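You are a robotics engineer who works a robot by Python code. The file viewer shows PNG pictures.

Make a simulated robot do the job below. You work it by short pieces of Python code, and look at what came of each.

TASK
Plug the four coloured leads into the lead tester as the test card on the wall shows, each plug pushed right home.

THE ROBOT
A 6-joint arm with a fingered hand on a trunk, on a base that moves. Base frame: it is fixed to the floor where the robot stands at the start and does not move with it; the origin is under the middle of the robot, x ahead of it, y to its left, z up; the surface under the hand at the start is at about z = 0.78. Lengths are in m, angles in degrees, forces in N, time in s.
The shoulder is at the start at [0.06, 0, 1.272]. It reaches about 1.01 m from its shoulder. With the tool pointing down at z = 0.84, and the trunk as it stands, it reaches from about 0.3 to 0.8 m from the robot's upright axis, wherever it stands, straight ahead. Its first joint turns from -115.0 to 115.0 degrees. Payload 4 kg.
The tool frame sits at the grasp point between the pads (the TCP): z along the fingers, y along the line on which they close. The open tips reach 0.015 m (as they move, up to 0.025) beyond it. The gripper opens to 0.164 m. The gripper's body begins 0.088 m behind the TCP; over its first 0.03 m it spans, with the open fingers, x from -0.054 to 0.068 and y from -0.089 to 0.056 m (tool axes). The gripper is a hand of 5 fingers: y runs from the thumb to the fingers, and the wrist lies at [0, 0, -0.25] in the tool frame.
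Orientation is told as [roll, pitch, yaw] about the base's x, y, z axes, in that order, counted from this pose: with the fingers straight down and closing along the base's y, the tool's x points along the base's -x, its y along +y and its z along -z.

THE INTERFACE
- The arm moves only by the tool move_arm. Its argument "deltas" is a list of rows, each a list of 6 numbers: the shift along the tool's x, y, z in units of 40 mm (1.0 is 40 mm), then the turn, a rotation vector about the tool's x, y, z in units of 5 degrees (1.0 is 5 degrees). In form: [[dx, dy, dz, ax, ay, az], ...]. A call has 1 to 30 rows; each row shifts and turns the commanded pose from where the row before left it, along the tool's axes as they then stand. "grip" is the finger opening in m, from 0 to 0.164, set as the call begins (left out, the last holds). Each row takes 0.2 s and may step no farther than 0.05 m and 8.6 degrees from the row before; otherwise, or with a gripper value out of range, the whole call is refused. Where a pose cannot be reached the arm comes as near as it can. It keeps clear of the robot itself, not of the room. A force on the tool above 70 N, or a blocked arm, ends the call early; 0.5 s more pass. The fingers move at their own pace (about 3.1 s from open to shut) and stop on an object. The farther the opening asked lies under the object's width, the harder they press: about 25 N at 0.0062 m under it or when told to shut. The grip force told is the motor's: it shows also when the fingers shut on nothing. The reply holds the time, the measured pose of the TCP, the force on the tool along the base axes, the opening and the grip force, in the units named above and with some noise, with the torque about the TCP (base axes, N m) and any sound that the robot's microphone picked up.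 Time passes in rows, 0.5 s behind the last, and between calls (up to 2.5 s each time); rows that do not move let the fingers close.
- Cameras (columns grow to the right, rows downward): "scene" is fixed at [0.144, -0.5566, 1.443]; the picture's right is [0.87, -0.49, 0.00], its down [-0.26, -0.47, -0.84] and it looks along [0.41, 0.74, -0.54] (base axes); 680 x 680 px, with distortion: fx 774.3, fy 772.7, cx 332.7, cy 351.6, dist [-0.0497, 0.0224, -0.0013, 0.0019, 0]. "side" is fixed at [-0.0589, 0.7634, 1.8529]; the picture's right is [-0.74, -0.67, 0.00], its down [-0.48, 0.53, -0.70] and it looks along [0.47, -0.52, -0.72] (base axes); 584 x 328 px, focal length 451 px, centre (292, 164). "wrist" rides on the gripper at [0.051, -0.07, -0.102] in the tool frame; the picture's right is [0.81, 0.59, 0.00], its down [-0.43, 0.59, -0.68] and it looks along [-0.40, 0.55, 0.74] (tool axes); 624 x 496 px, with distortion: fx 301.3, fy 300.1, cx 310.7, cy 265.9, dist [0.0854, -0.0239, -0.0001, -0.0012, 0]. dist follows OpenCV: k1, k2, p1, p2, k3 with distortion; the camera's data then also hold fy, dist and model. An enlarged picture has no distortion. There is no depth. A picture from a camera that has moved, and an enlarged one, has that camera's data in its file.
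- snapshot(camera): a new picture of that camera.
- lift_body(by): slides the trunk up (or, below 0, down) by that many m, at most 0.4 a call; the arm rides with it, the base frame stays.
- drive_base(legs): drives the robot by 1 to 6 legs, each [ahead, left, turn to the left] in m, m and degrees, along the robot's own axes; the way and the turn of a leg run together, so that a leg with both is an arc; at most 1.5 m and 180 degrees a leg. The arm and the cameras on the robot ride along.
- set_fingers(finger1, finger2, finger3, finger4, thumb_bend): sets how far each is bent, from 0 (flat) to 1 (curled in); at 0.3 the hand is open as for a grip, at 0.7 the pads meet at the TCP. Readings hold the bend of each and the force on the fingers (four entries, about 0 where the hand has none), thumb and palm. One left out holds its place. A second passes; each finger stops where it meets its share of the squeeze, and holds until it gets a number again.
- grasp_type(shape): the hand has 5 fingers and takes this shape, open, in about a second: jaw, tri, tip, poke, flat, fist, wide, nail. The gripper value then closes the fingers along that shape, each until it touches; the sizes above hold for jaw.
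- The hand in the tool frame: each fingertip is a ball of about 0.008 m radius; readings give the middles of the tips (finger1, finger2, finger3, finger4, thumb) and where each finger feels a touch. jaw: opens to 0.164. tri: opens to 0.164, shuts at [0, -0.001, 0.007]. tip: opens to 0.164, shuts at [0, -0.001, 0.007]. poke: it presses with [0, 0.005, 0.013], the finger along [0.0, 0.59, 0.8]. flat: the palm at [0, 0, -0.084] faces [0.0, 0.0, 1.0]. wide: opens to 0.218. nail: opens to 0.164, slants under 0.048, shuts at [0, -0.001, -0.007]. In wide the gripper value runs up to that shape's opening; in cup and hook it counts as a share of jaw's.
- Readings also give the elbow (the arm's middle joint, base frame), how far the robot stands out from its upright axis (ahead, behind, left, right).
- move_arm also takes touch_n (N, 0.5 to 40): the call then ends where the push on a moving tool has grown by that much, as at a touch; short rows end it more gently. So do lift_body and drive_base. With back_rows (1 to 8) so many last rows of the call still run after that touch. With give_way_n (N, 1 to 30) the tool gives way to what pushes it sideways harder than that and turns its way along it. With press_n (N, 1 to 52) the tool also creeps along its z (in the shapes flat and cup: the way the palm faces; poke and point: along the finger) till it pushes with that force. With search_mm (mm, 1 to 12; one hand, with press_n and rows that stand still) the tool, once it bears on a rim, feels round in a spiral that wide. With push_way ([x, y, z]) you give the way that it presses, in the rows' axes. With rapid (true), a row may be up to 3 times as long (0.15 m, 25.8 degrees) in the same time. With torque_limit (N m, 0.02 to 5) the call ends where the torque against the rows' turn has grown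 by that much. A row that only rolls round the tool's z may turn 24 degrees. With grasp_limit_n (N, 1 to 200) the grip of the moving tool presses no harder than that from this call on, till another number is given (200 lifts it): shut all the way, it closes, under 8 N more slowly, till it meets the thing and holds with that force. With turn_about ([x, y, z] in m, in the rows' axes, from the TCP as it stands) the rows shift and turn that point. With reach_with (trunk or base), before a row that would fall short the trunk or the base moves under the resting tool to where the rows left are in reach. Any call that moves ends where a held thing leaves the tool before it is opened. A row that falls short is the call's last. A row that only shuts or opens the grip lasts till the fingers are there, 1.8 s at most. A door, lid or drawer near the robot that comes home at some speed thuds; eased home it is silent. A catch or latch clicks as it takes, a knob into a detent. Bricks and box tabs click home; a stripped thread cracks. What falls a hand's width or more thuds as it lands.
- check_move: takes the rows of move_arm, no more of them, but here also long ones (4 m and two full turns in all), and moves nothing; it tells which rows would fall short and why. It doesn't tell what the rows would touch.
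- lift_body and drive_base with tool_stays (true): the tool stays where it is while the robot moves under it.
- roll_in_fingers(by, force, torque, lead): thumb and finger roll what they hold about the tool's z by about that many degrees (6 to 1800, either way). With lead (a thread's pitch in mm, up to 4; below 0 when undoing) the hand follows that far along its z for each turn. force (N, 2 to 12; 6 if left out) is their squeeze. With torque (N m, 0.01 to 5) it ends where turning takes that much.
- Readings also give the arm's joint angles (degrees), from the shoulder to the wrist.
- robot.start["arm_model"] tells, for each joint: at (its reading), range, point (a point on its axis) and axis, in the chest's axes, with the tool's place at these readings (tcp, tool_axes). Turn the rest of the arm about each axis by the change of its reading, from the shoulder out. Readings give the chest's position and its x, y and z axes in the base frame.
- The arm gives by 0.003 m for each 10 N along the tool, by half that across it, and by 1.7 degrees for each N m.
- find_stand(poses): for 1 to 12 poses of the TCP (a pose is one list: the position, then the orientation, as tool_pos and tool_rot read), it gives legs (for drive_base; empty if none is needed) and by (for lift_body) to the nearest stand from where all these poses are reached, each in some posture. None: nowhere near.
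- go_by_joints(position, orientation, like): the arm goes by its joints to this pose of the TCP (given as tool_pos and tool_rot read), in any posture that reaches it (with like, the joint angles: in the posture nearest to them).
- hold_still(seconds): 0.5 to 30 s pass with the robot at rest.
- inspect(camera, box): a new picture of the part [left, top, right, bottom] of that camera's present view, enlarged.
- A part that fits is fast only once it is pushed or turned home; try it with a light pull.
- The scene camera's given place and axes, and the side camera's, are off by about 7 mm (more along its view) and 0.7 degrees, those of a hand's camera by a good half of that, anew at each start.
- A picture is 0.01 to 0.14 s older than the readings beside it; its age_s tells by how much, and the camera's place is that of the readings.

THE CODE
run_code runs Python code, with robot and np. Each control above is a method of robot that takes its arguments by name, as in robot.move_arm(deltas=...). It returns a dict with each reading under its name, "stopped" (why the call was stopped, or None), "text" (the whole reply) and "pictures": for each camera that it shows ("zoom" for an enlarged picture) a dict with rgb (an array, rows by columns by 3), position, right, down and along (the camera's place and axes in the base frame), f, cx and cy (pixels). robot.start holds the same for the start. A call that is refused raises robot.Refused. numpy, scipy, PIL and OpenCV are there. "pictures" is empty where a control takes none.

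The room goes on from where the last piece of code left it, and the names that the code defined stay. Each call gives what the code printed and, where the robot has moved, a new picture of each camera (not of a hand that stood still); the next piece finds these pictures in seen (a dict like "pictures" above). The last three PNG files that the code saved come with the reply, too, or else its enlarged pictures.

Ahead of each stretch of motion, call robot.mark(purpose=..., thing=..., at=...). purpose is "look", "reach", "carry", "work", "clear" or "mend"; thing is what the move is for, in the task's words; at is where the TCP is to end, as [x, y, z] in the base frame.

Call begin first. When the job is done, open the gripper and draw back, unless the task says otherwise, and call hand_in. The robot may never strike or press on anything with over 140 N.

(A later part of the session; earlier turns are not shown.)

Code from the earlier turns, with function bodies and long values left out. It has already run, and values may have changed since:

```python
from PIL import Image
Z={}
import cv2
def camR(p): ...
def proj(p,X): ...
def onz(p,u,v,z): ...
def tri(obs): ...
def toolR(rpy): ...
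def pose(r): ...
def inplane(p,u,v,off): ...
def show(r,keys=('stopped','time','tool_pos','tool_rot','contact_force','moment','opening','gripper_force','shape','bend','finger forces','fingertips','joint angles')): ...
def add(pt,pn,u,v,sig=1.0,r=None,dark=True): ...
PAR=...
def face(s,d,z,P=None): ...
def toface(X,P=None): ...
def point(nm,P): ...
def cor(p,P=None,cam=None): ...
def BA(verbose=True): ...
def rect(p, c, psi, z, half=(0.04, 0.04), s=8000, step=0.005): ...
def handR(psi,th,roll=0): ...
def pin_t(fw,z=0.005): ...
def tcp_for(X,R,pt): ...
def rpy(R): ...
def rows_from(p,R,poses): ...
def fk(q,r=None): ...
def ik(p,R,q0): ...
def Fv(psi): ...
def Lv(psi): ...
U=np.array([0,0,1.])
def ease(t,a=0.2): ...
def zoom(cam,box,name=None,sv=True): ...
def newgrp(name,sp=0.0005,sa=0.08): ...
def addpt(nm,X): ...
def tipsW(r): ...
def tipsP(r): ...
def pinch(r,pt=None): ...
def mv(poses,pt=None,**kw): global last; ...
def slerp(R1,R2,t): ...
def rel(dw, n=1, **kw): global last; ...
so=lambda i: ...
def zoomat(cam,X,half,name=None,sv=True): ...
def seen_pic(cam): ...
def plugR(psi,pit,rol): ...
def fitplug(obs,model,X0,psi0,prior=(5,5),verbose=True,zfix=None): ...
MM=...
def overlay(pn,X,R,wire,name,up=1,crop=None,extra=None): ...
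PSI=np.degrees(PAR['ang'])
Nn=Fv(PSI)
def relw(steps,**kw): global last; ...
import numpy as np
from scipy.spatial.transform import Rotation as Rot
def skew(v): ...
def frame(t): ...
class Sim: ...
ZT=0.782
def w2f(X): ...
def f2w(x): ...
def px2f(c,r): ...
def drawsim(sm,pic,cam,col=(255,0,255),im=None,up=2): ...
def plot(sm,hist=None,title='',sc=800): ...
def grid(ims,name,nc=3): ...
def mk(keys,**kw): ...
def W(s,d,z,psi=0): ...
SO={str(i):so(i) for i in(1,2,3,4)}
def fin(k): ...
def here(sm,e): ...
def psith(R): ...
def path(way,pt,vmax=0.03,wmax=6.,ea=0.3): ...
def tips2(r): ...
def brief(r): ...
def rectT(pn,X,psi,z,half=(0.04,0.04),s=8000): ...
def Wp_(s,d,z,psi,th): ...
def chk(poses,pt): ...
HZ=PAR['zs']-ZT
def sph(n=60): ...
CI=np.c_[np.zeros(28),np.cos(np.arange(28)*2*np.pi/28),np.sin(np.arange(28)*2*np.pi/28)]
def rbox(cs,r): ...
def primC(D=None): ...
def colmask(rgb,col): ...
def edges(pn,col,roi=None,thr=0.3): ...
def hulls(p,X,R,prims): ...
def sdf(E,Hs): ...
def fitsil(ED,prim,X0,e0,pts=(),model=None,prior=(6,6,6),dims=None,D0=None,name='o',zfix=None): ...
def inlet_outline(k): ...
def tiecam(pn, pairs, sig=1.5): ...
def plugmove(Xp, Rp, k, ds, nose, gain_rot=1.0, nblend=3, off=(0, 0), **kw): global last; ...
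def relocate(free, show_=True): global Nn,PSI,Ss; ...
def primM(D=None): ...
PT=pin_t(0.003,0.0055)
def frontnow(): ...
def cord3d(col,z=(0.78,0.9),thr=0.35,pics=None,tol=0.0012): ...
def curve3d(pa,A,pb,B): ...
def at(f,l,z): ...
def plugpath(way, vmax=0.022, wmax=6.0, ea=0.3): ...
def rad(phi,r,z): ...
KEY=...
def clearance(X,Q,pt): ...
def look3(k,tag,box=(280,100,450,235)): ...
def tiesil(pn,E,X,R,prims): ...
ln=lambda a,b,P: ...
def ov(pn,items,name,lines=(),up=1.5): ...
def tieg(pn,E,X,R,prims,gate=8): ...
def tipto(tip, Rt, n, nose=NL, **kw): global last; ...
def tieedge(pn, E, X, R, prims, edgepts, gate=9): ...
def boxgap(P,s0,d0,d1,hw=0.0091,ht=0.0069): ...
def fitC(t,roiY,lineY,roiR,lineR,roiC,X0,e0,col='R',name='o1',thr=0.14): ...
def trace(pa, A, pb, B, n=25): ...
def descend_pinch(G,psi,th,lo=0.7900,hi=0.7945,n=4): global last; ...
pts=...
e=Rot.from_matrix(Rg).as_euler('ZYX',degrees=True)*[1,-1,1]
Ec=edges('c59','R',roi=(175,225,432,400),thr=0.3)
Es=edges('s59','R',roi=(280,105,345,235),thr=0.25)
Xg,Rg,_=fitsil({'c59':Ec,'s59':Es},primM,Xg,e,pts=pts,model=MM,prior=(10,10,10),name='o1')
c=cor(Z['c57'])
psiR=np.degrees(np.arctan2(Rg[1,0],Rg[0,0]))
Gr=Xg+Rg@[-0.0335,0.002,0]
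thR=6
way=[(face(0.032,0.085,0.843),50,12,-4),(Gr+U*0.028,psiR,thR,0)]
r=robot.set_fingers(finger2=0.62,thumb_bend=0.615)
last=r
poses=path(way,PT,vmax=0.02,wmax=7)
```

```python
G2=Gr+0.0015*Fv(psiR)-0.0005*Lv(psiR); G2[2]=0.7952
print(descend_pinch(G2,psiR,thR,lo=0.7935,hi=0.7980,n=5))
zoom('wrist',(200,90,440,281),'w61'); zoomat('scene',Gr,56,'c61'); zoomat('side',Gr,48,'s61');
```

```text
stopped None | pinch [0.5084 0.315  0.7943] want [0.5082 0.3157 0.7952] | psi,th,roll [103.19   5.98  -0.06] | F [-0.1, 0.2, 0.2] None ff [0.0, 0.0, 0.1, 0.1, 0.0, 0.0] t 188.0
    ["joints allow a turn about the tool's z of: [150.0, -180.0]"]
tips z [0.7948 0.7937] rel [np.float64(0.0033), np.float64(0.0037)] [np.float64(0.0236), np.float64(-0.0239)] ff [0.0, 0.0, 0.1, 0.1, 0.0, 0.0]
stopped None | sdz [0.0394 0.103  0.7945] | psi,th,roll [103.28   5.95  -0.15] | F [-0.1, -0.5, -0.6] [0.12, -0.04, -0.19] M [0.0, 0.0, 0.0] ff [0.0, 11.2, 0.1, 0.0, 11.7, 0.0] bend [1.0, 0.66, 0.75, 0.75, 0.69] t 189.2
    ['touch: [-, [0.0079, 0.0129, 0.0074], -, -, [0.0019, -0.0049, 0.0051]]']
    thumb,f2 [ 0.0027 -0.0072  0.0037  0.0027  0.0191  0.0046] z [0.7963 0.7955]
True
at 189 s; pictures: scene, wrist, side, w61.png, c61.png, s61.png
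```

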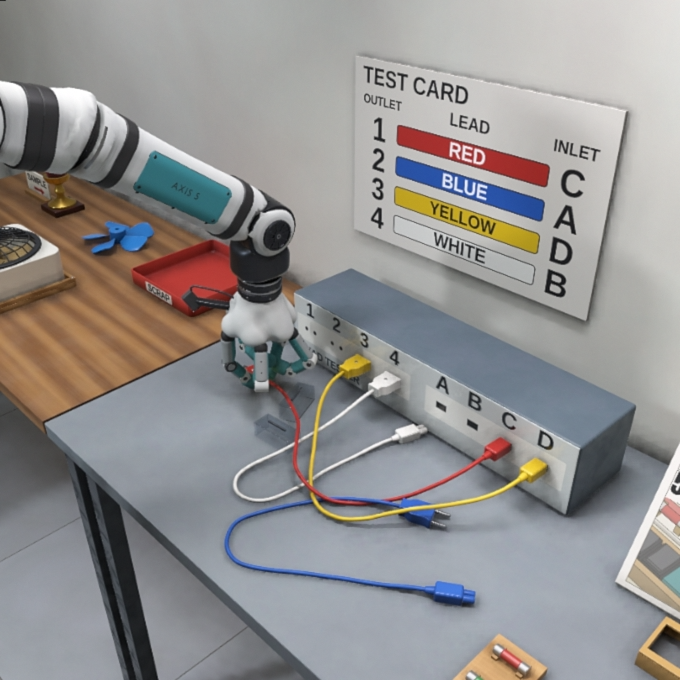

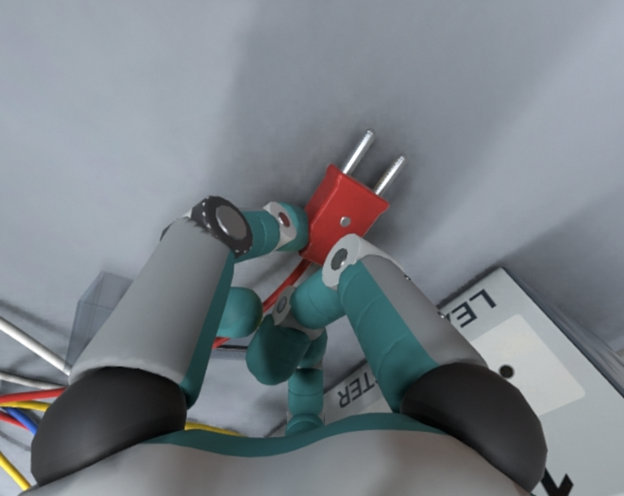

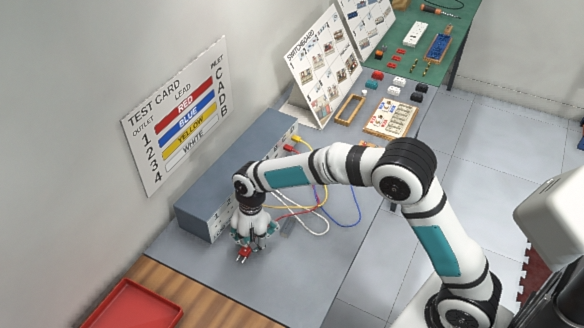

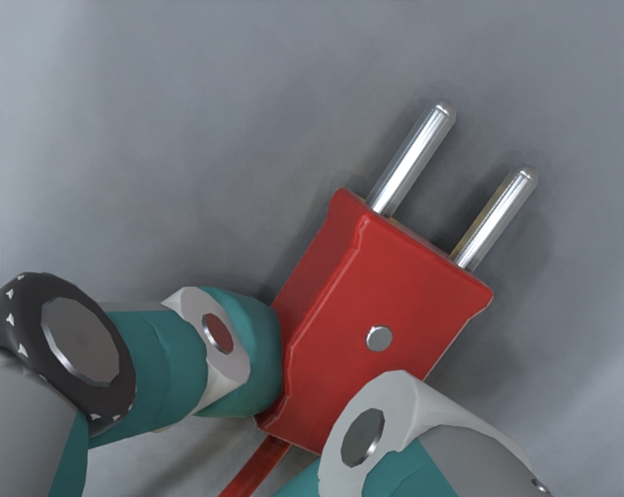

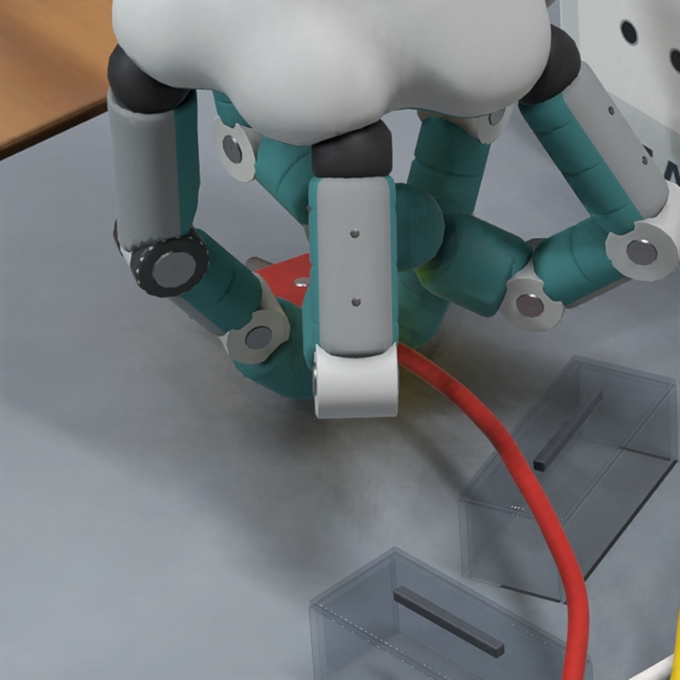

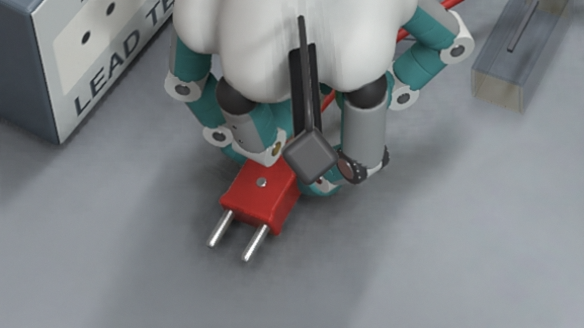

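```python
pts=[('sw','w61',378,338,2),('sw','s61',261.5,182.5,0.7),('pL','w61',441,112,3),('pR','w61',523,177,3),('pL','s61',246.5,256,1),('pR','s61',212.5,242,1)]
Xq,Rq=fitplug(pts,MM,Xg,psiR,prior=(30,20))
e=Rot.from_matrix(Rq).as_euler('ZYX',degrees=True)*[1,-1,1]
Xq,Rq,_=fitsil({'w61':edges('w61','R',roi=(270,180,500,380),thr=0.18),'s61':edges('s61','R',roi=(215,178,305,240),thr=0.25)},primM,Xq,e,pts=pts,model=MM,prior=(10,10,10),name='o1')
T=tipsW(last); print('tips in plug frame',[(Rq.T@(t-Xq)).round(4) for t in T[[4,1]]])
p,R=pose(last); PF=R.T@(Xq-p); PFR=R.T@Rq; Q=plugR(PSI,0,0)@PFR.T; print(psith(Q)); clearance(face(SO['1'],0,PAR['zs']),Q,PF)
way=[(0.012,0.100,0.035,86,-10,0),(0.024,0.078,0.066,45,-3,0),(SO['1'],0.052,HZ+0.006,4,0,0)]
poses=plugpath(way,vmax=0.012,wmax=5.5); print(len(poses)); chk(poses,PF)
for X,Q in poses[::3]:
    p=tcp_for(X,Q,PF); g=[(np.hypot(max(toface(p+Q@v)[1],0),max((p+Q@v)[2]-0.888,0))-rr,k) for k,(v,rr) in KEY.items()]; lo=min(((p+Q@v)[2]-rr-ZT,k) for k,(v,rr) in KEY.items()); print(toface(X).round(3),toface(X+Q@PFR@[-0.04,0,0]).round(3),min(g),lo)
```

```text
front centre [0.5023 0.3487 0.7958] sdz [0.005  0.1016 0.7958] psi,pitch,roll [104.65  -6.69  10.74] sd [0.49 0.25 0.89 0.93 2.17 2.37] 
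 res [-2.9  2.1 -1.1 -1.1 -0.4 -1.2  0.  -0.8 -1.3  0.9 -1.5  1.6 -0.2  0.5]
front sdz [0.0044 0.1006 0.796 ] psi-PSI,pitch,roll [ 92.22 -10.22  21.52]  {'w61': (188, 0.93), 's61': (23, 0.86)}
tips in plug frame [array([-0.0347,  0.0081, -0.0096]), array([-0.035 , -0.0167, -0.0007])]
(np.float64(10.948680064512219), np.float64(16.743377802427926), np.float64(-21.39714945994017))
   f1pip      s 0.017 d 0.018 z 0.098  gap to tester 0.006
   f1base     s -0.002 d 0.021 z 0.145  gap to tester 0.031
   thpip      s -0.023 d 0.037 z 0.080  gap to tester 0.025
   thpip_open s -0.033 d 0.034 z 0.078  gap to tester 0.022
   thbase     s -0.039 d 0.050 z 0.121  gap to tester 0.039
   f2pip      s 0.066 d 0.036 z 0.117  gap to tester 0.026
   cam        s -0.060 d -0.003 z 0.147  gap to tester 0.023
   f3dip      s 0.053 d 0.081 z 0.074  gap to tester 0.071
   f3pip      s 0.060 d 0.108 z 0.094  gap to tester 0.096
   f4dip      s 0.004 d 0.080 z 0.055  gap to tester 0.070
   f4pip      s -0.017 d 0.105 z 0.064  gap to tester 0.093
28
every row is in reach | joints min [-27.  12.  -0.  98. -35.  26.   8.] max [-13.  28.   0. 118.  12.  54. 140.]
[0.005 0.101 0.796] [0.044 0.099 0.803] (np.float64(0.03832472171410073), 'f2pip') (np.float64(0.03033959776084716), 'f4dip')
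[0.006 0.101 0.8  ] [0.045 0.1   0.807] (np.float64(0.04282054902196927), 'f2pip') (np.float64(0.03133165896604184), 'f4dip')
[0.009 0.101 0.808] [0.048 0.101 0.815] (np.float64(0.05364473245182959), 'f2pip') (np.float64(0.03352131146496029), 'f4dip')
[0.015 0.096 0.828] [0.054 0.105 0.834] (np.float64(0.06198942974913367), 'f2pip') (np.float64(0.048379630401228946), 'f4dip')
[0.019 0.088 0.842] [0.055 0.106 0.846] (np.float64(0.06653645936693955), 'f2pip') (np.float64(0.05760357560829543), 'f4dip')
[0.024 0.079 0.848] [0.052 0.106 0.85 ] (np.float64(0.07194928239619823), 'f2pip') (np.float64(0.060428611961096834), 'f4dip')
[0.029 0.069 0.848] [0.049 0.104 0.849] (np.float64(0.07538146500516883), 'f2pip') (np.float64(0.05803770519137508), 'f4dip')
[0.033 0.06  0.846] [0.044 0.098 0.846] (np.float64(0.07036582834125622), 'f1pip') (np.float64(0.054935835849863834), 'f4dip')
[0.036 0.054 0.844] [0.041 0.094 0.844] (np.float64(0.06047675479355258), 'cam') (np.float64(0.05217015342991238), 'f4dip')
[0.037 0.052 0.843] [0.04  0.092 0.843] (np.float64(0.054616024588279535), 'cam') (np.float64(0.05104984493919884), 'f4dip')
at 189 s; pictures: scene, wrist, side, o1.png
```

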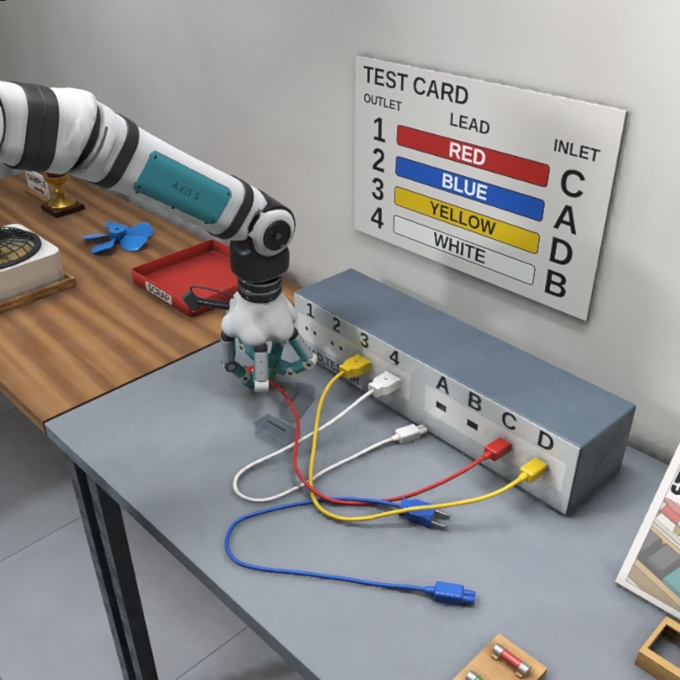

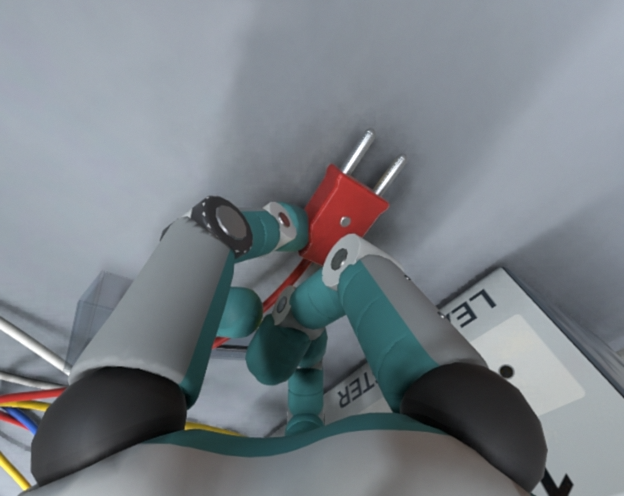

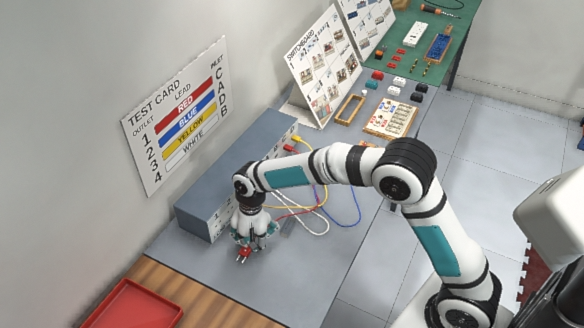

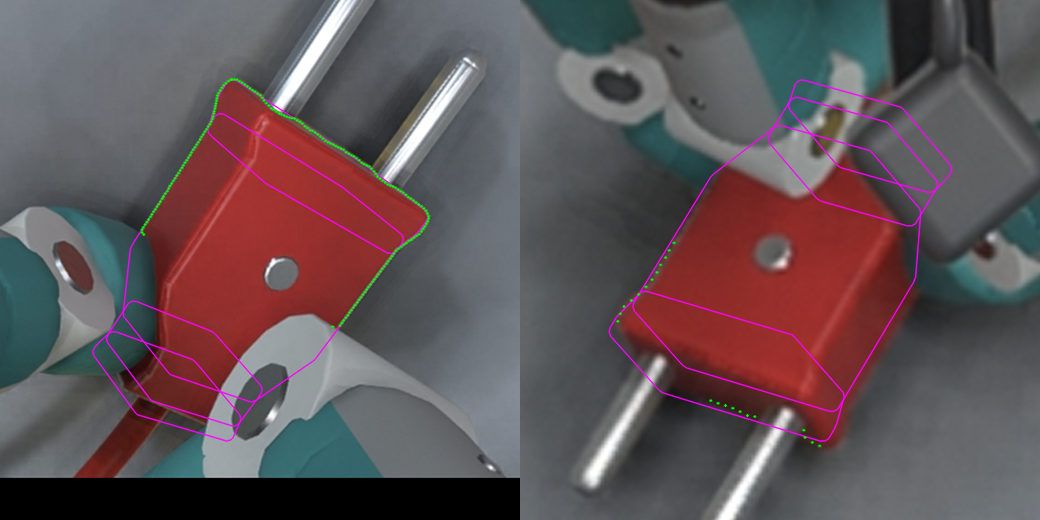

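```python
zoomat('side',Xq,24,'s62',sv=False)
ptsF=[('sw','s61',261.5,182.5,0.7),('pL','s61',246.8,255.5,1),('pR','s61',212.5,241.5,1),('sw','c61',304,283.5,2)]
ptsW=[('sw','w61',378,338,2),('pL','w61',441,112,3),('pR','w61',523,177,3)]
Es=edges('s61','R',roi=(215,178,305,240),thr=0.25); Ew=edges('w61','R',roi=(270,180,500,380),thr=0.18)
Xq,Rq,_=fitsil({'s61':Es},primM,face(0.005,0.1,0.7915),np.array([psiR,-10,8]),pts=ptsF,model=MM,prior=(10,10,10),name='o1')
for it in range(2):
    tiecam('w61',[(Xq+Rq@MM[o[0]],o[2:4]) for o in ptsW],sig=2)
    e=Rot.from_matrix(Rq).as_euler('ZYX',degrees=True)*[1,-1,1]
    Xq,Rq,_=fitsil({'w61':Ew,'s61':Es},primM,Xq,e,pts=ptsF+ptsW,model=MM,prior=(10,10,10),name='o2')
T=tipsW(last); print('tips in plug frame',[(Rq.T@(t-Xq)).round(4) for t in T[[4,1]]])
```

```text
front sdz [0.0069 0.1002 0.7933] psi-PSI,pitch,roll [93.35 -6.68  5.92]  {'s61': (56, 0.55)}
tie w61 [-1.25  0.96 -0.2 ] [0.07 0.07 0.01] res [-1.8  1.4 -2.2 -0.1  3.  -0.3]
front sdz [0.0071 0.0996 0.7916] psi-PSI,pitch,roll [92.72 -9.7   4.6 ]  {'w61': (187, 0.84), 's61': (53, 0.51)}
tie w61 [-1.16  0.6   0.35] [0.06 0.08 0.03] res [ 0.2 -0.3 -2.5 -0.1  1.3  1. ]
front sdz [0.0069 0.0996 0.7915] psi-PSI,pitch,roll [92.59 -9.71  9.51]  {'w61': (187, 0.83), 's61': (52, 0.6)}
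tips in plug frame [array([-0.0329,  0.0119, -0.0027]), array([-0.0334, -0.0142,  0.0007])]
at 189 s; pictures: o1.png, o2.png
```

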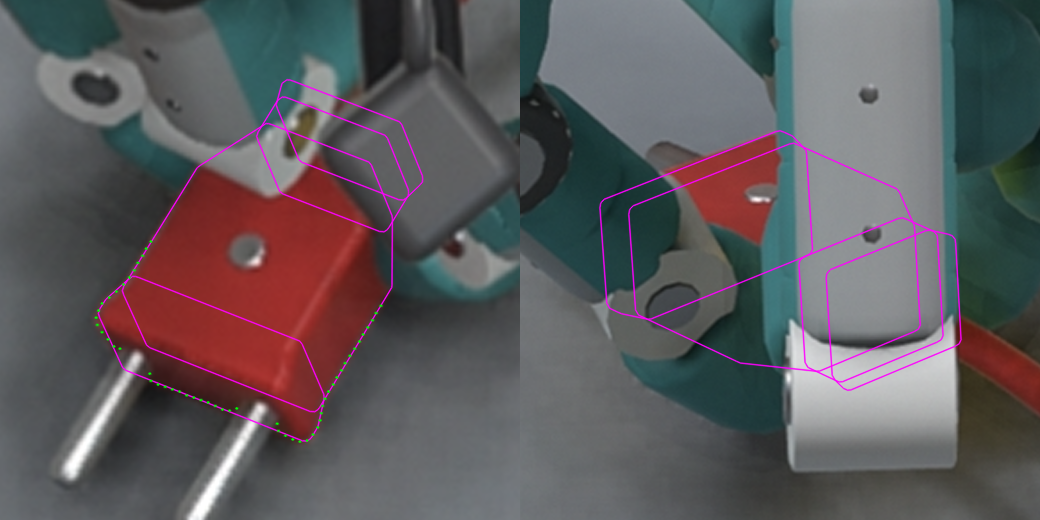

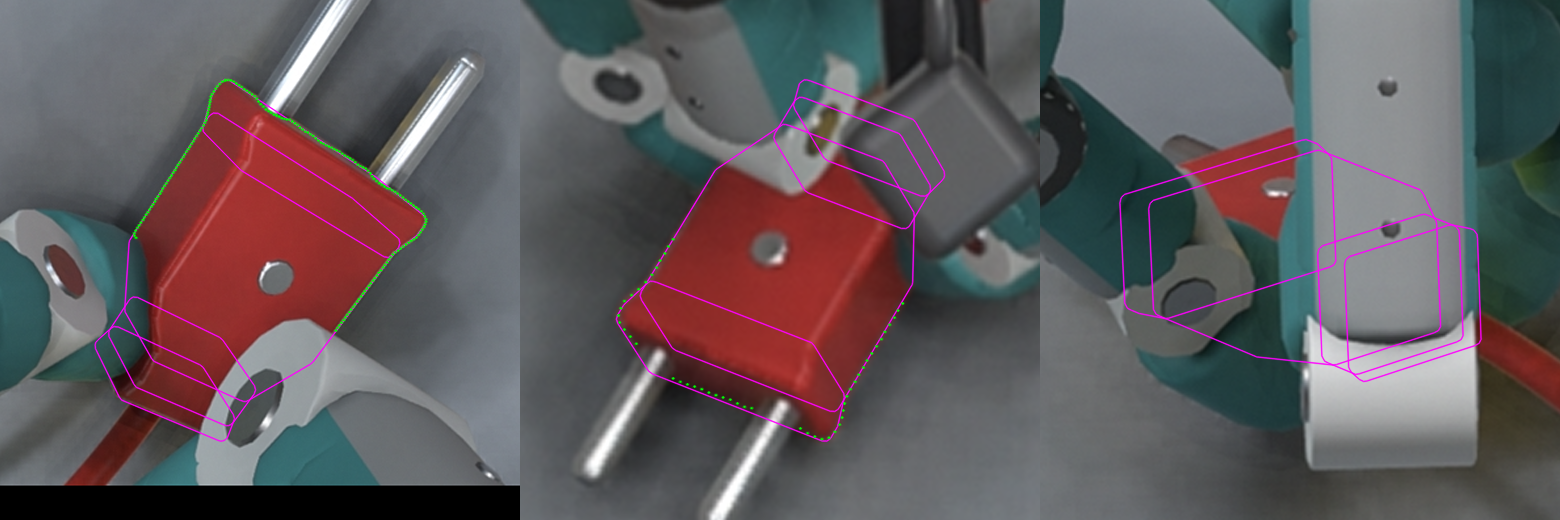

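```python
Xq=face(0.0069,0.1000,0.7928); Rq=plugR(PSI+93,-7.5,6.5); p,R=pose(last); PF=R.T@(Xq-p); PFR=R.T@Rq
poses=plugpath(way,vmax=0.012,wmax=5.5)
if chk(poses,PF):
    robot.mark(purpose='carry',thing="red lead's mains plug to outlet 1",at=[float(v) for v in tcp_for(face(SO['1'],0.03,PAR['zs']),poses[-1][1],PF)])
    mv(poses,PF); brief(last); print(frontnow())
    X=face(SO['1'],0.035,PAR['zs']); zoom('wrist',(260,50,480,225),'w63'); zoomat('scene',X,56,'c63'); zoomat('side',X,48,'s63')
```

```text
every row is in reach | joints min [-20.  17.  -0.  98. -11.  42.  14.] max [-14.  28.   0. 108.   7.  54. 121.]
stopped None | pinch [0.5585 0.3272 0.8443] want [0.5578 0.328  0.8429] | psi,th,roll [14.04 13.27 -6.19] | F [-0.1, -1.0, -0.1] None ff [0.0, 11.5, 0.1, 0.1, 11.4, 0.1] t 194.6
    ['touch: [-, [0.0077, 0.0116, 0.005], -, -, [0.0018, -0.0062, 0.0057]]', "joints allow a turn about the tool's z of: [50.0, -290.0]"]
stopped None | sdz [0.0359 0.0839 0.8416] | psi,th,roll [14.04 13.27 -6.19] | F [-0.1, -1.0, -0.1] None M [-0.02, 0.0, 0.04] ff [0.0, 11.5, 0.1, 0.1, 11.4, 0.1] bend [1.0, 0.66, 0.75, 0.75, 0.69] t 194.6
    ['touch: [-, [0.0077, 0.0116, 0.005], -, -, [0.0018, -0.0062, 0.0057]]']
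    thumb,f2 [ 0.0026 -0.0081  0.005   0.0051  0.0174  0.005 ] z [0.8411 0.8444]
[0.0382 0.0515 0.8443]
at 195 s; pictures: scene, wrist, side, w63.png, c63.png, s63.png
```

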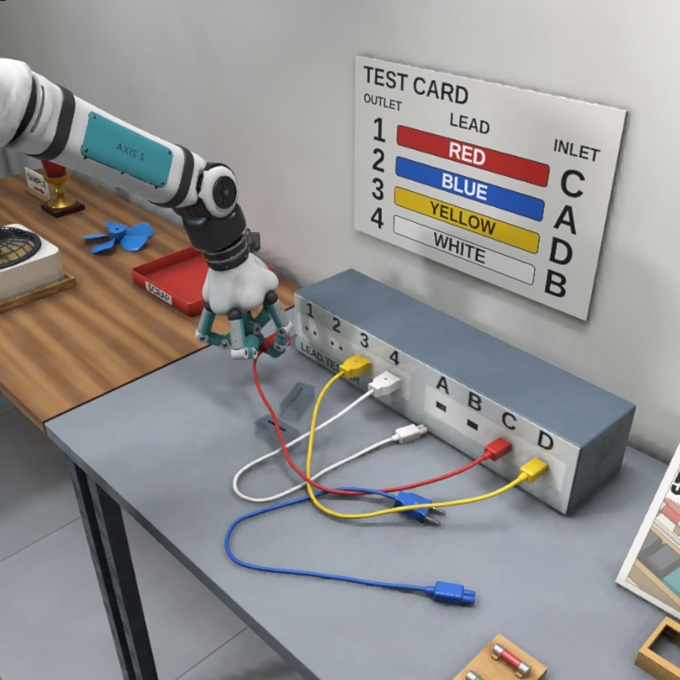

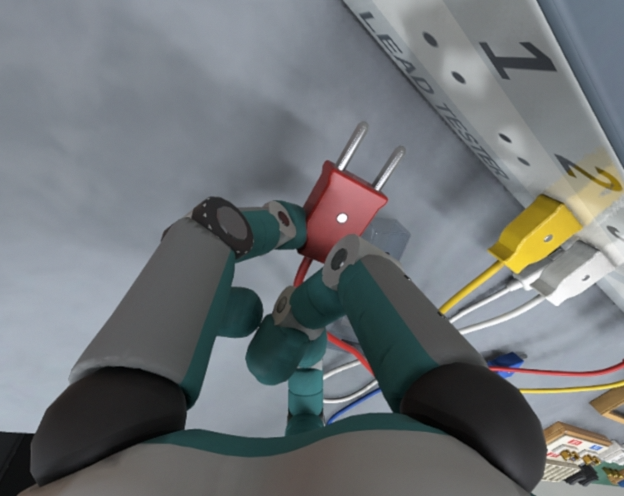

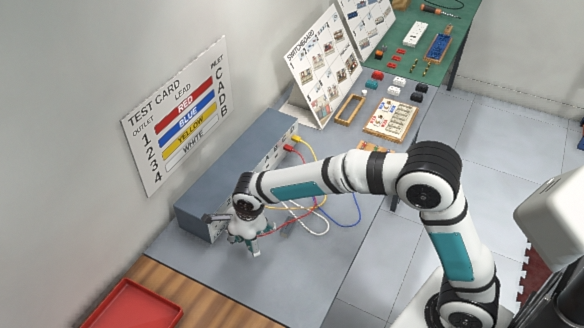

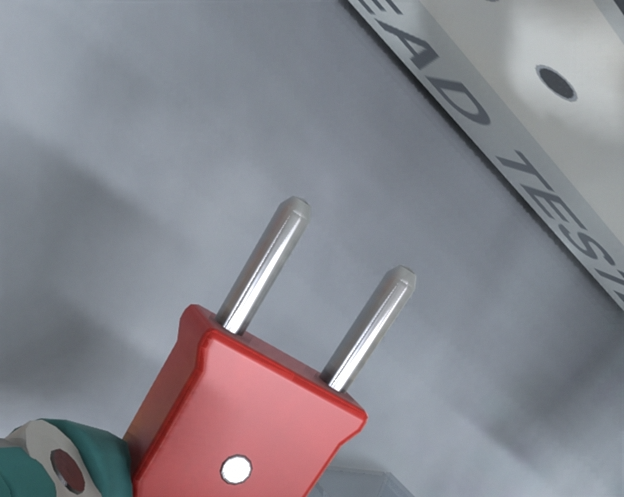

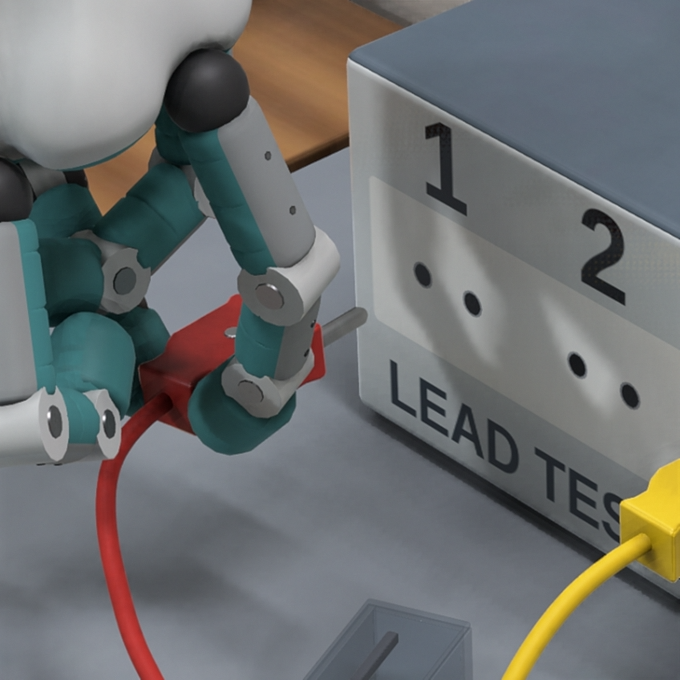

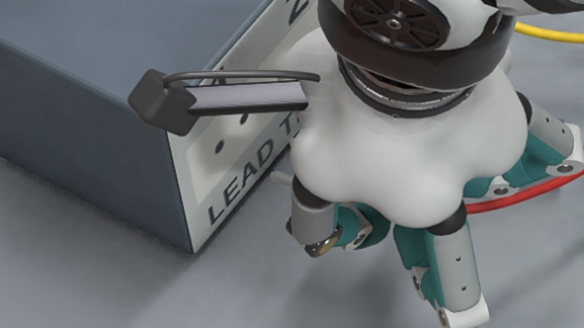

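```python
zoom('wrist',(250,20,540,250),'w63'); relocate(['h0','h1','h2','h3','A','B'])
```

```text
[('h1', 'sc', 0.06), ('h2', 'sc', 0.04), ('A', 'sc', 0.08), ('B', 'sc', 0.11), ('h0', 'si', 0.09), ('A', 'si', 0.17), ('B', 'si', 0.14)]
tester: ends moved from start (mm) [np.float64(2.8), np.float64(11.0)] turn 1.45
at 195 s; pictures: w63.png
```

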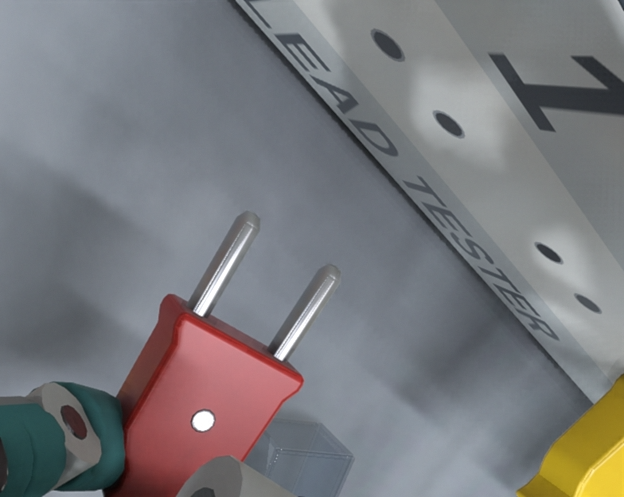

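```python
tiecam('w63',[(point('h0',PAR),(387.5,45.5)),(point('h1',PAR),(448.5,124.5)),(point('h2',PAR),(548.5,252.5)),(point('h3',PAR),(587.5,302.5))],sig=1.0)
pts=[('sw','w63',203,420.5,1.5),('pL','w63',246.5,222.5,1.5),('pR','w63',328,274.5,1.5),('pR','c63',357,315.5,1.5),('pL','s63',277,178,2)]
p,R=pose(last); e=Rot.from_matrix(R@PFR).as_euler('ZYX',degrees=True)*[1,-1,1]
Xq,Rq=fitplug(pts,MM,p+R@PF,e[0],prior=(10,10))
Xq,Rq,_=fitsil({'w63':edges('w63','R',roi=(110,285,310,455),thr=0.18),'c63':edges('c63','R',roi=(135,290,330,400),thr=0.3)},primM,Xq,e,pts=pts,model=MM,prior=(10,10,10),name='o1')
T=tipsW(last); print('tips in plug frame',[(Rq.T@(t-Xq)).round(4) for t in T[[4,1]]])
PF=R.T@(Xq-p); PFR=R.T@Rq; Q=plugR(PSI,0,0)@PFR.T; print(psith(Q)); clearance(face(SO['1'],0,PAR['zs']),Q,PF)
```

```text
tie w63 [-0.44  0.71 -1.05] [ 0.07 -0.07 -0.06] res [-0.7 -0.3 -0.1 -0.4  0.2  0.3  0.6  0.8]
front centre [0.5588 0.3304 0.8443] sdz [0.0352 0.0506 0.8443] psi,pitch,roll [20.13 -0.67 -4.37] sd [0.17 0.38 0.76 1.13 2.88 2.67] 
 res [ 0.1 -0.1 -0.7  0.2 -0.4  0.4  1.  -0.2 -1.6 -1.  -0.1 -0.4]
front sdz [0.0354 0.0509 0.8442] psi-PSI,pitch,roll [ 7.84 -0.71 -6.36]  {'w63': (163, 1.25), 'c63': (96, 0.93)}
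tips in plug frame [array([-0.0325,  0.0124, -0.0021]), array([-0.0329, -0.0132, -0.0016])]
(np.float64(6.16159851440248), np.float64(13.275355499742716), np.float64(0.20493301850177154))
   f1pip      s 0.035 d 0.014 z 0.107  gap to tester 0.002
   f1base     s 0.035 d 0.015 z 0.157  gap to tester 0.040
   thpip      s -0.009 d 0.029 z 0.105  gap to tester 0.017
   thpip_open s -0.020 d 0.025 z 0.107  gap to tester 0.013
   thbase     s -0.010 d 0.040 z 0.150  gap to tester 0.046
   f2pip      s 0.086 d 0.037 z 0.107  gap to tester 0.025
   cam        s -0.016 d -0.015 z 0.179  gap to tester 0.055
   f3dip      s 0.054 d 0.081 z 0.074  gap to tester 0.071
   f3pip      s 0.066 d 0.108 z 0.092  gap to tester 0.096
   f4dip      s 0.002 d 0.075 z 0.074  gap to tester 0.065
   f4pip      s -0.016 d 0.098 z 0.092  gap to tester 0.086
at 195 s; pictures: o1.png
```

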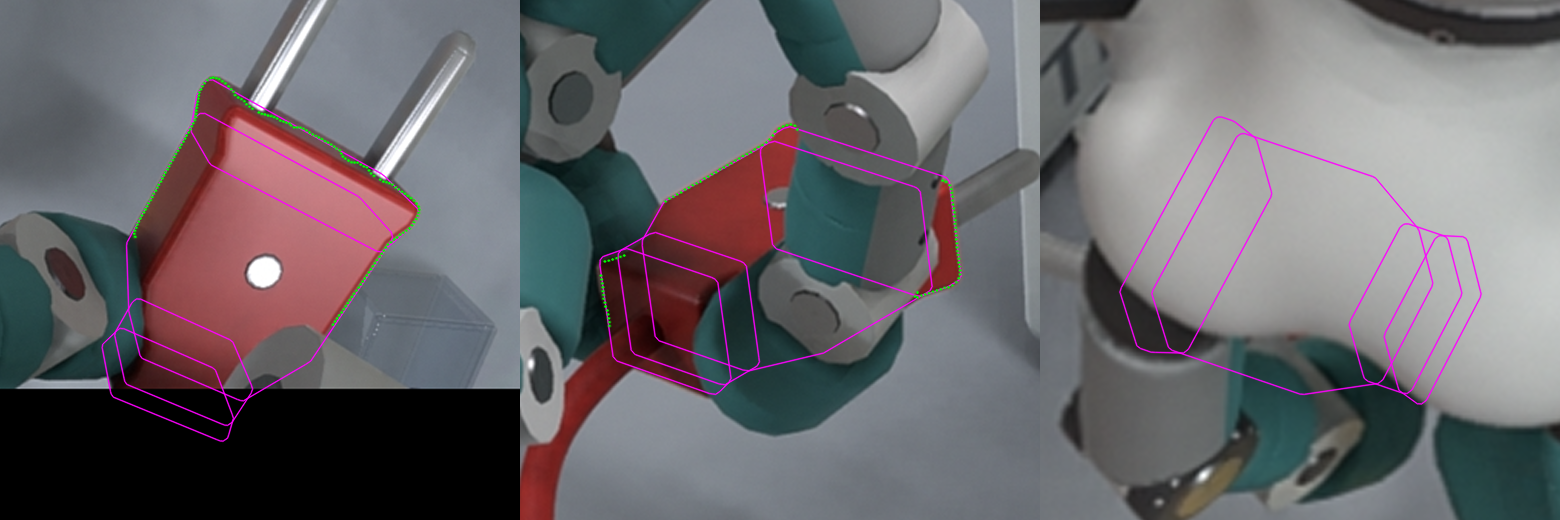

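```python
NP=0.0193
tipto(face(SO['1'],0.0052,PAR['zs']),plugR(PSI,1.0,0),7,nose=NP)
X=face(SO['1'],0.02,PAR['zs']); zoom('wrist',(270,70,490,245),'w64'); zoomat('scene',X,56,'c64'); zoomat('side',X,48,'s64');
```

```text
stopped None | sdz [0.0311 0.0561 0.833 ] | psi,th,roll [ 6.16 14.44  0.05] | F [0.3, -1.0, -0.1] None M [0.0, 0.0, 0.06] ff [0.0, 11.6, 0.0, 0.0, 11.5, 0.1] bend [1.0, 0.66, 0.75, 0.75, 0.69] t 196.3
    ['touch: [-, [0.0078, 0.0106, 0.0049], -, -, [0.0021, -0.0062, 0.0058]]']
    thumb,f2 [ 0.0026 -0.0081  0.005   0.0051  0.0174  0.005 ] z [0.8334 0.834 ]
    tip by readings [0.0354 0.0039 0.8366] yaw,pit,rol [-0.   1.1 -0.3]
at 196 s; pictures: scene, wrist, side, w64.png, c64.png, s64.png
```

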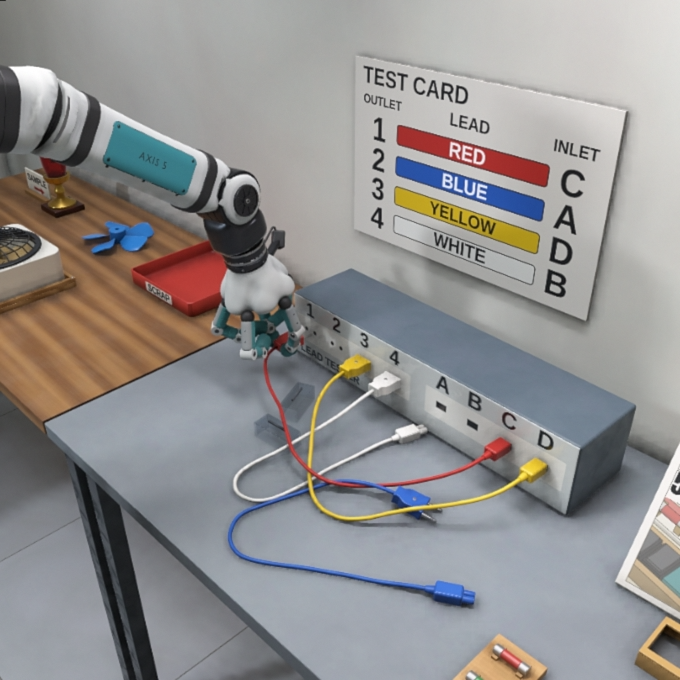

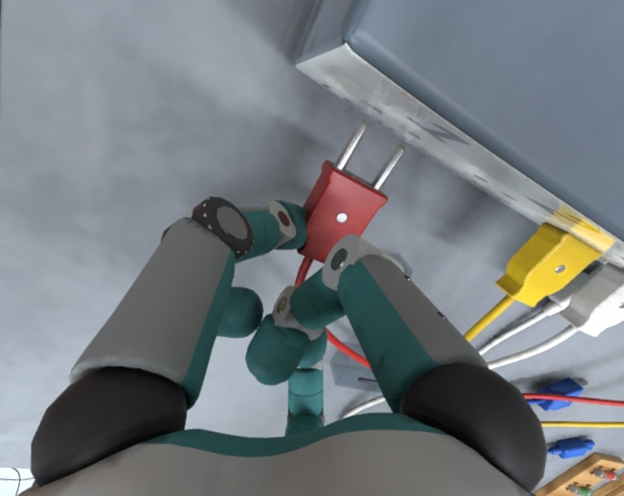

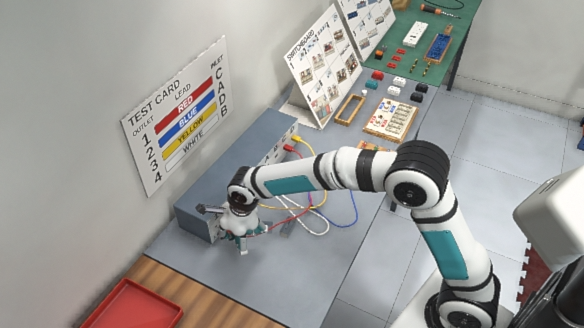

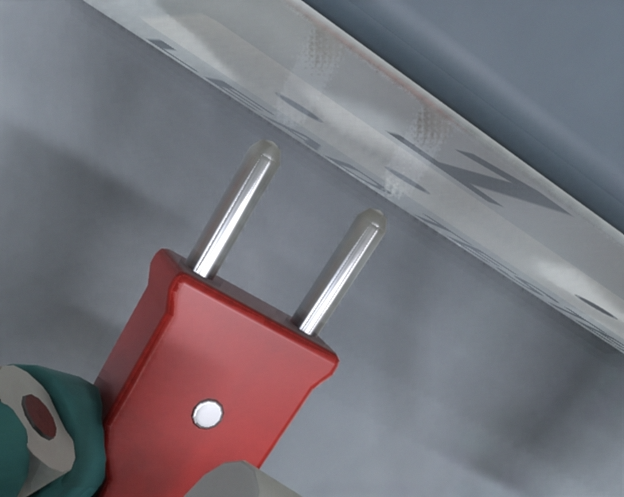

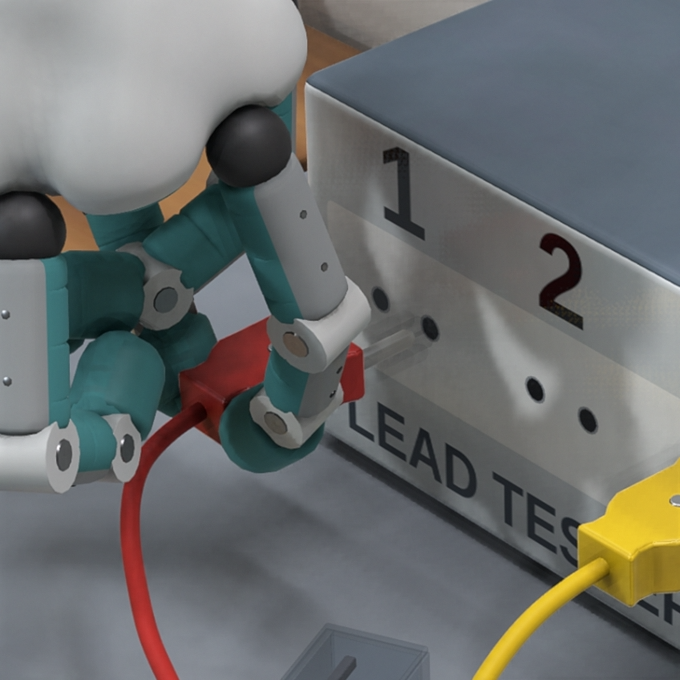

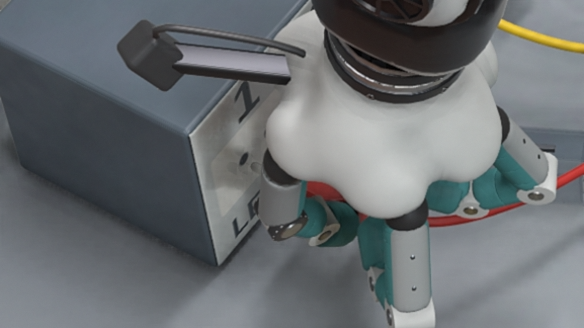

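```python
tiecam('w64',[(point('h0',PAR),(298,107)),(point('h1',PAR),(406,177)),(point('h2',PAR),(595,305))],sig=1.5)
zoomat('scene',point('h1',PAR)-0.01*Nn,28,'c65'); zoomat('side',point('h0',PAR)-0.004*Nn,16,'s65')
pts=[('sw','w64',207,414,1.5),('pL','w64',262.5,153,1.5),('pR','w64',369.5,221,1.5)]
p,R=pose(last); e=Rot.from_matrix(R@PFR).as_euler('ZYX',degrees=True)*[1,-1,1]
Xq,Rq,_=fitsil({'w64':edges('w64','R',roi=(90,240,345,470),thr=0.18),'c64':edges('c64','R',roi=(175,315,368,420),thr=0.3)},primM,p+R@PF,e,pts=pts,model=MM,prior=(3,3,3),name='o1')
print('pins',toface(Xq+Rq@[NP,0.0095,0])-toface(point('h0',PAR)),toface(Xq+Rq@[NP,-0.0095,0])-toface(point('h1',PAR)))
for pn in('c65','s65'): print(pn,proj(cor(Z[pn]),np.array([Xq+Rq@MM['pL'],Xq+Rq@MM['pR']])))
```

```text
tie w64 [ 0.06  1.84 -0.51] [ 0.15 -0.06 -0.07] res [-1.2 -1.3  0.2  1.7  1.3  0.6]
front sdz [0.0366 0.0248 0.8352] psi-PSI,pitch,roll [-0.52 -4.41 -4.82]  {'w64': (210, 1.49), 'c64': (79, 1.48)}
pins [-0.0005  0.0055 -0.004 ] [-0.0005  0.0056 -0.0024]
c65 [[248.8487 304.5883]
 [346.8785 351.9902]]
s65 [[312.0988 183.1446]
 [375.9066 101.7124]]
at 196 s; pictures: c65.png, s65.png, o1.png
```

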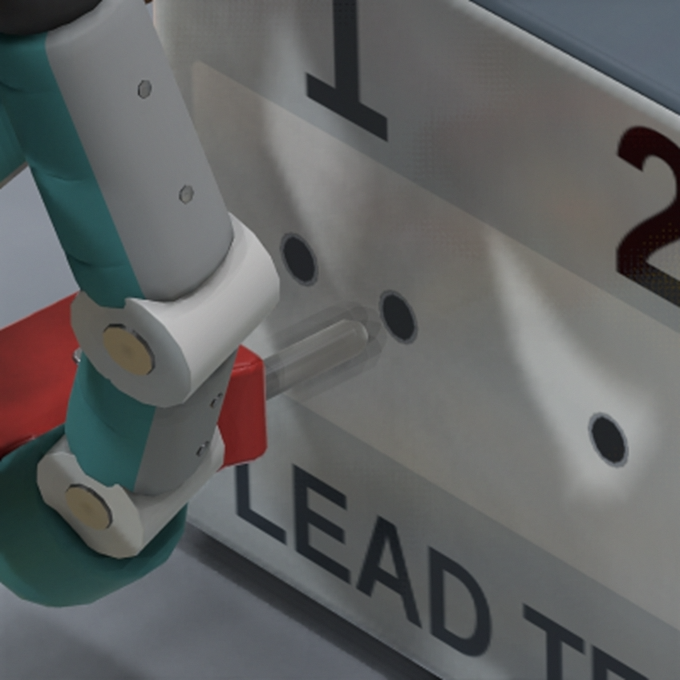

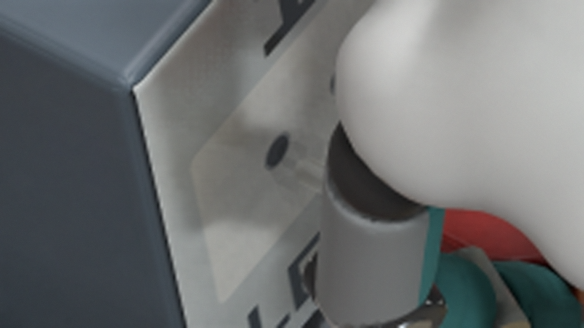

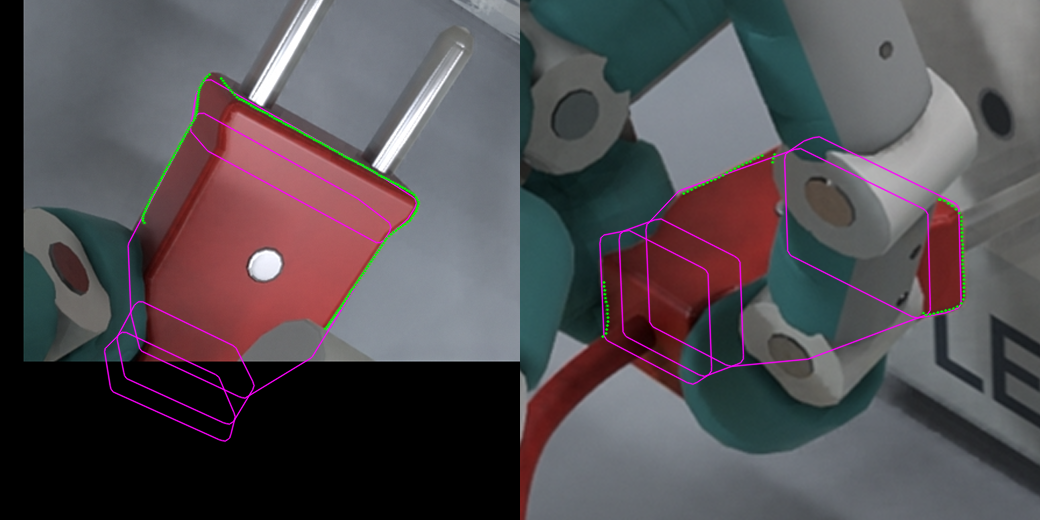

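```python
def enh(pn,box,k=4):
    a=np.asarray(Z[pn]['rgb']).astype(float)[box[1]:box[3],box[0]:box[2]]; lo,hi=np.percentile(a,[8,99]); return cv2.resize(np.clip((a-lo)/(hi-lo)*255,0,255).astype(np.uint8),None,fx=k,fy=k,interpolation=cv2.INTER_CUBIC)
pts=[('sw','w64',207,414,1.5),('pL','w64',262.5,153,1.5),('pR','w64',369.5,221,1.5),('pR','c65',355,335,1.5),('pL','s65',298,175,4)]
Ew=edges('w64','R',roi=(90,240,345,470),thr=0.18); Ew=Ew[(ln((165,250),(335,352),Ew)>28)]
Ec=edges('c64','R',roi=(175,315,368,420),thr=0.3); Ec=Ec[~((Ec[:,0]>262)&(Ec[:,0]<345))]
Xq,Rq,_=fitsil({'w64':Ew,'c64':Ec},primM,p+R@PF,e,pts=pts,model=MM,prior=(3,3,3),name='o1')
print('pins',toface(Xq+Rq@[NP,0.0095,0])-toface(point('h0',PAR)),toface(Xq+Rq@[NP,-0.0095,0])-toface(point('h1',PAR)))
ims=[]
for pn,b in(('c65',(260,270,430,400)),('s65',(240,110,410,240))):
    im=np.ascontiguousarray(enh(pn,b)); c=cor(Z[pn])
    for sy in(1,-1):
        pin=np.vstack([CI*0.0024+[0,sy*0.0095,0],CI*0.0024+[0.0171,sy*0.0095,0],CI*0.0012+[NP,sy*0.0095,0]])
        h=hulls(c,Xq,Rq,[pin])[0]; cv2.polylines(im,[np.round(((h-b[:2]+0.5)*4-0.5)*16).astype(np.int32)],True,(255,0,255),1,cv2.LINE_AA,4)
    for q in proj(c,np.array([point('h0',PAR),point('h1',PAR)])): cv2.drawMarker(im,tuple(int(v) for v in (q-b[:2]+0.5)*4),(0,255,0),cv2.MARKER_CROSS,12,1)
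    ims.append(im)
Image.fromarray(np.hstack(ims)).save('o2.png')
```

```text
front sdz [0.0367 0.0242 0.8357] psi-PSI,pitch,roll [-0.97 -1.66 -4.39]  {'w64': (100, 0.6), 'c64': (69, 0.84)}
pins [-0.0003  0.0047 -0.0025] [-0.0003  0.005  -0.0011]
at 196 s; pictures: o2.png
```

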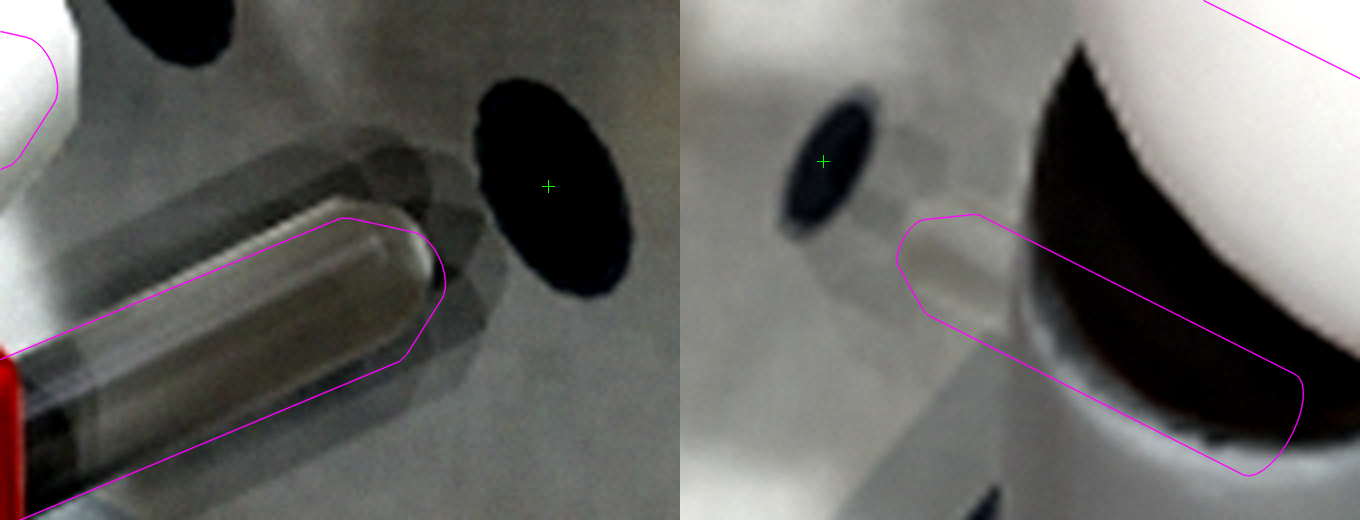

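```python
def primMP():
    P=primM()
    for sy in(1,-1): P.append(np.vstack([CI*0.0024+[-0.001,sy*0.0095,0],CI*0.0024+[0.0171,sy*0.0095,0],CI*0.0011+[NP,sy*0.0095,0]]))
    return P
seg=lambda a,b,n=12:np.linspace(a,b,n)
E65=np.vstack([seg((268,356.5),(343,319.5)),seg((270,397.5),(355,357.5)),edges('c65','R',roi=(235,345,272,470),thr=0.3),edges('c65','R',roi=(2,285,68,335),thr=0.3)])
Xq,Rq,_=fitsil({'w64':Ew,'c64':Ec,'c65':E65},primMP,p+R@PF,e,pts=pts[:3]+[('pR','c65',352,337,2.5)],model=MM,prior=(3,3,3),name='o1')
print('pins',toface(Xq+Rq@[NP,0.0095,0])-toface(point('h0',PAR)),toface(Xq+Rq@[NP,-0.0095,0])-toface(point('h1',PAR)))
```

```text
front sdz [0.0366 0.0243 0.8362] psi-PSI,pitch,roll [-0.34  1.01  0.09]  {'w64': (100, 0.68), 'c64': (67, 0.66), 'c65': (115, 1.08)}
pins [-0.0006  0.005  -0.0004] [-0.0005  0.0051 -0.0004]
at 196 s; pictures: o1.png
```

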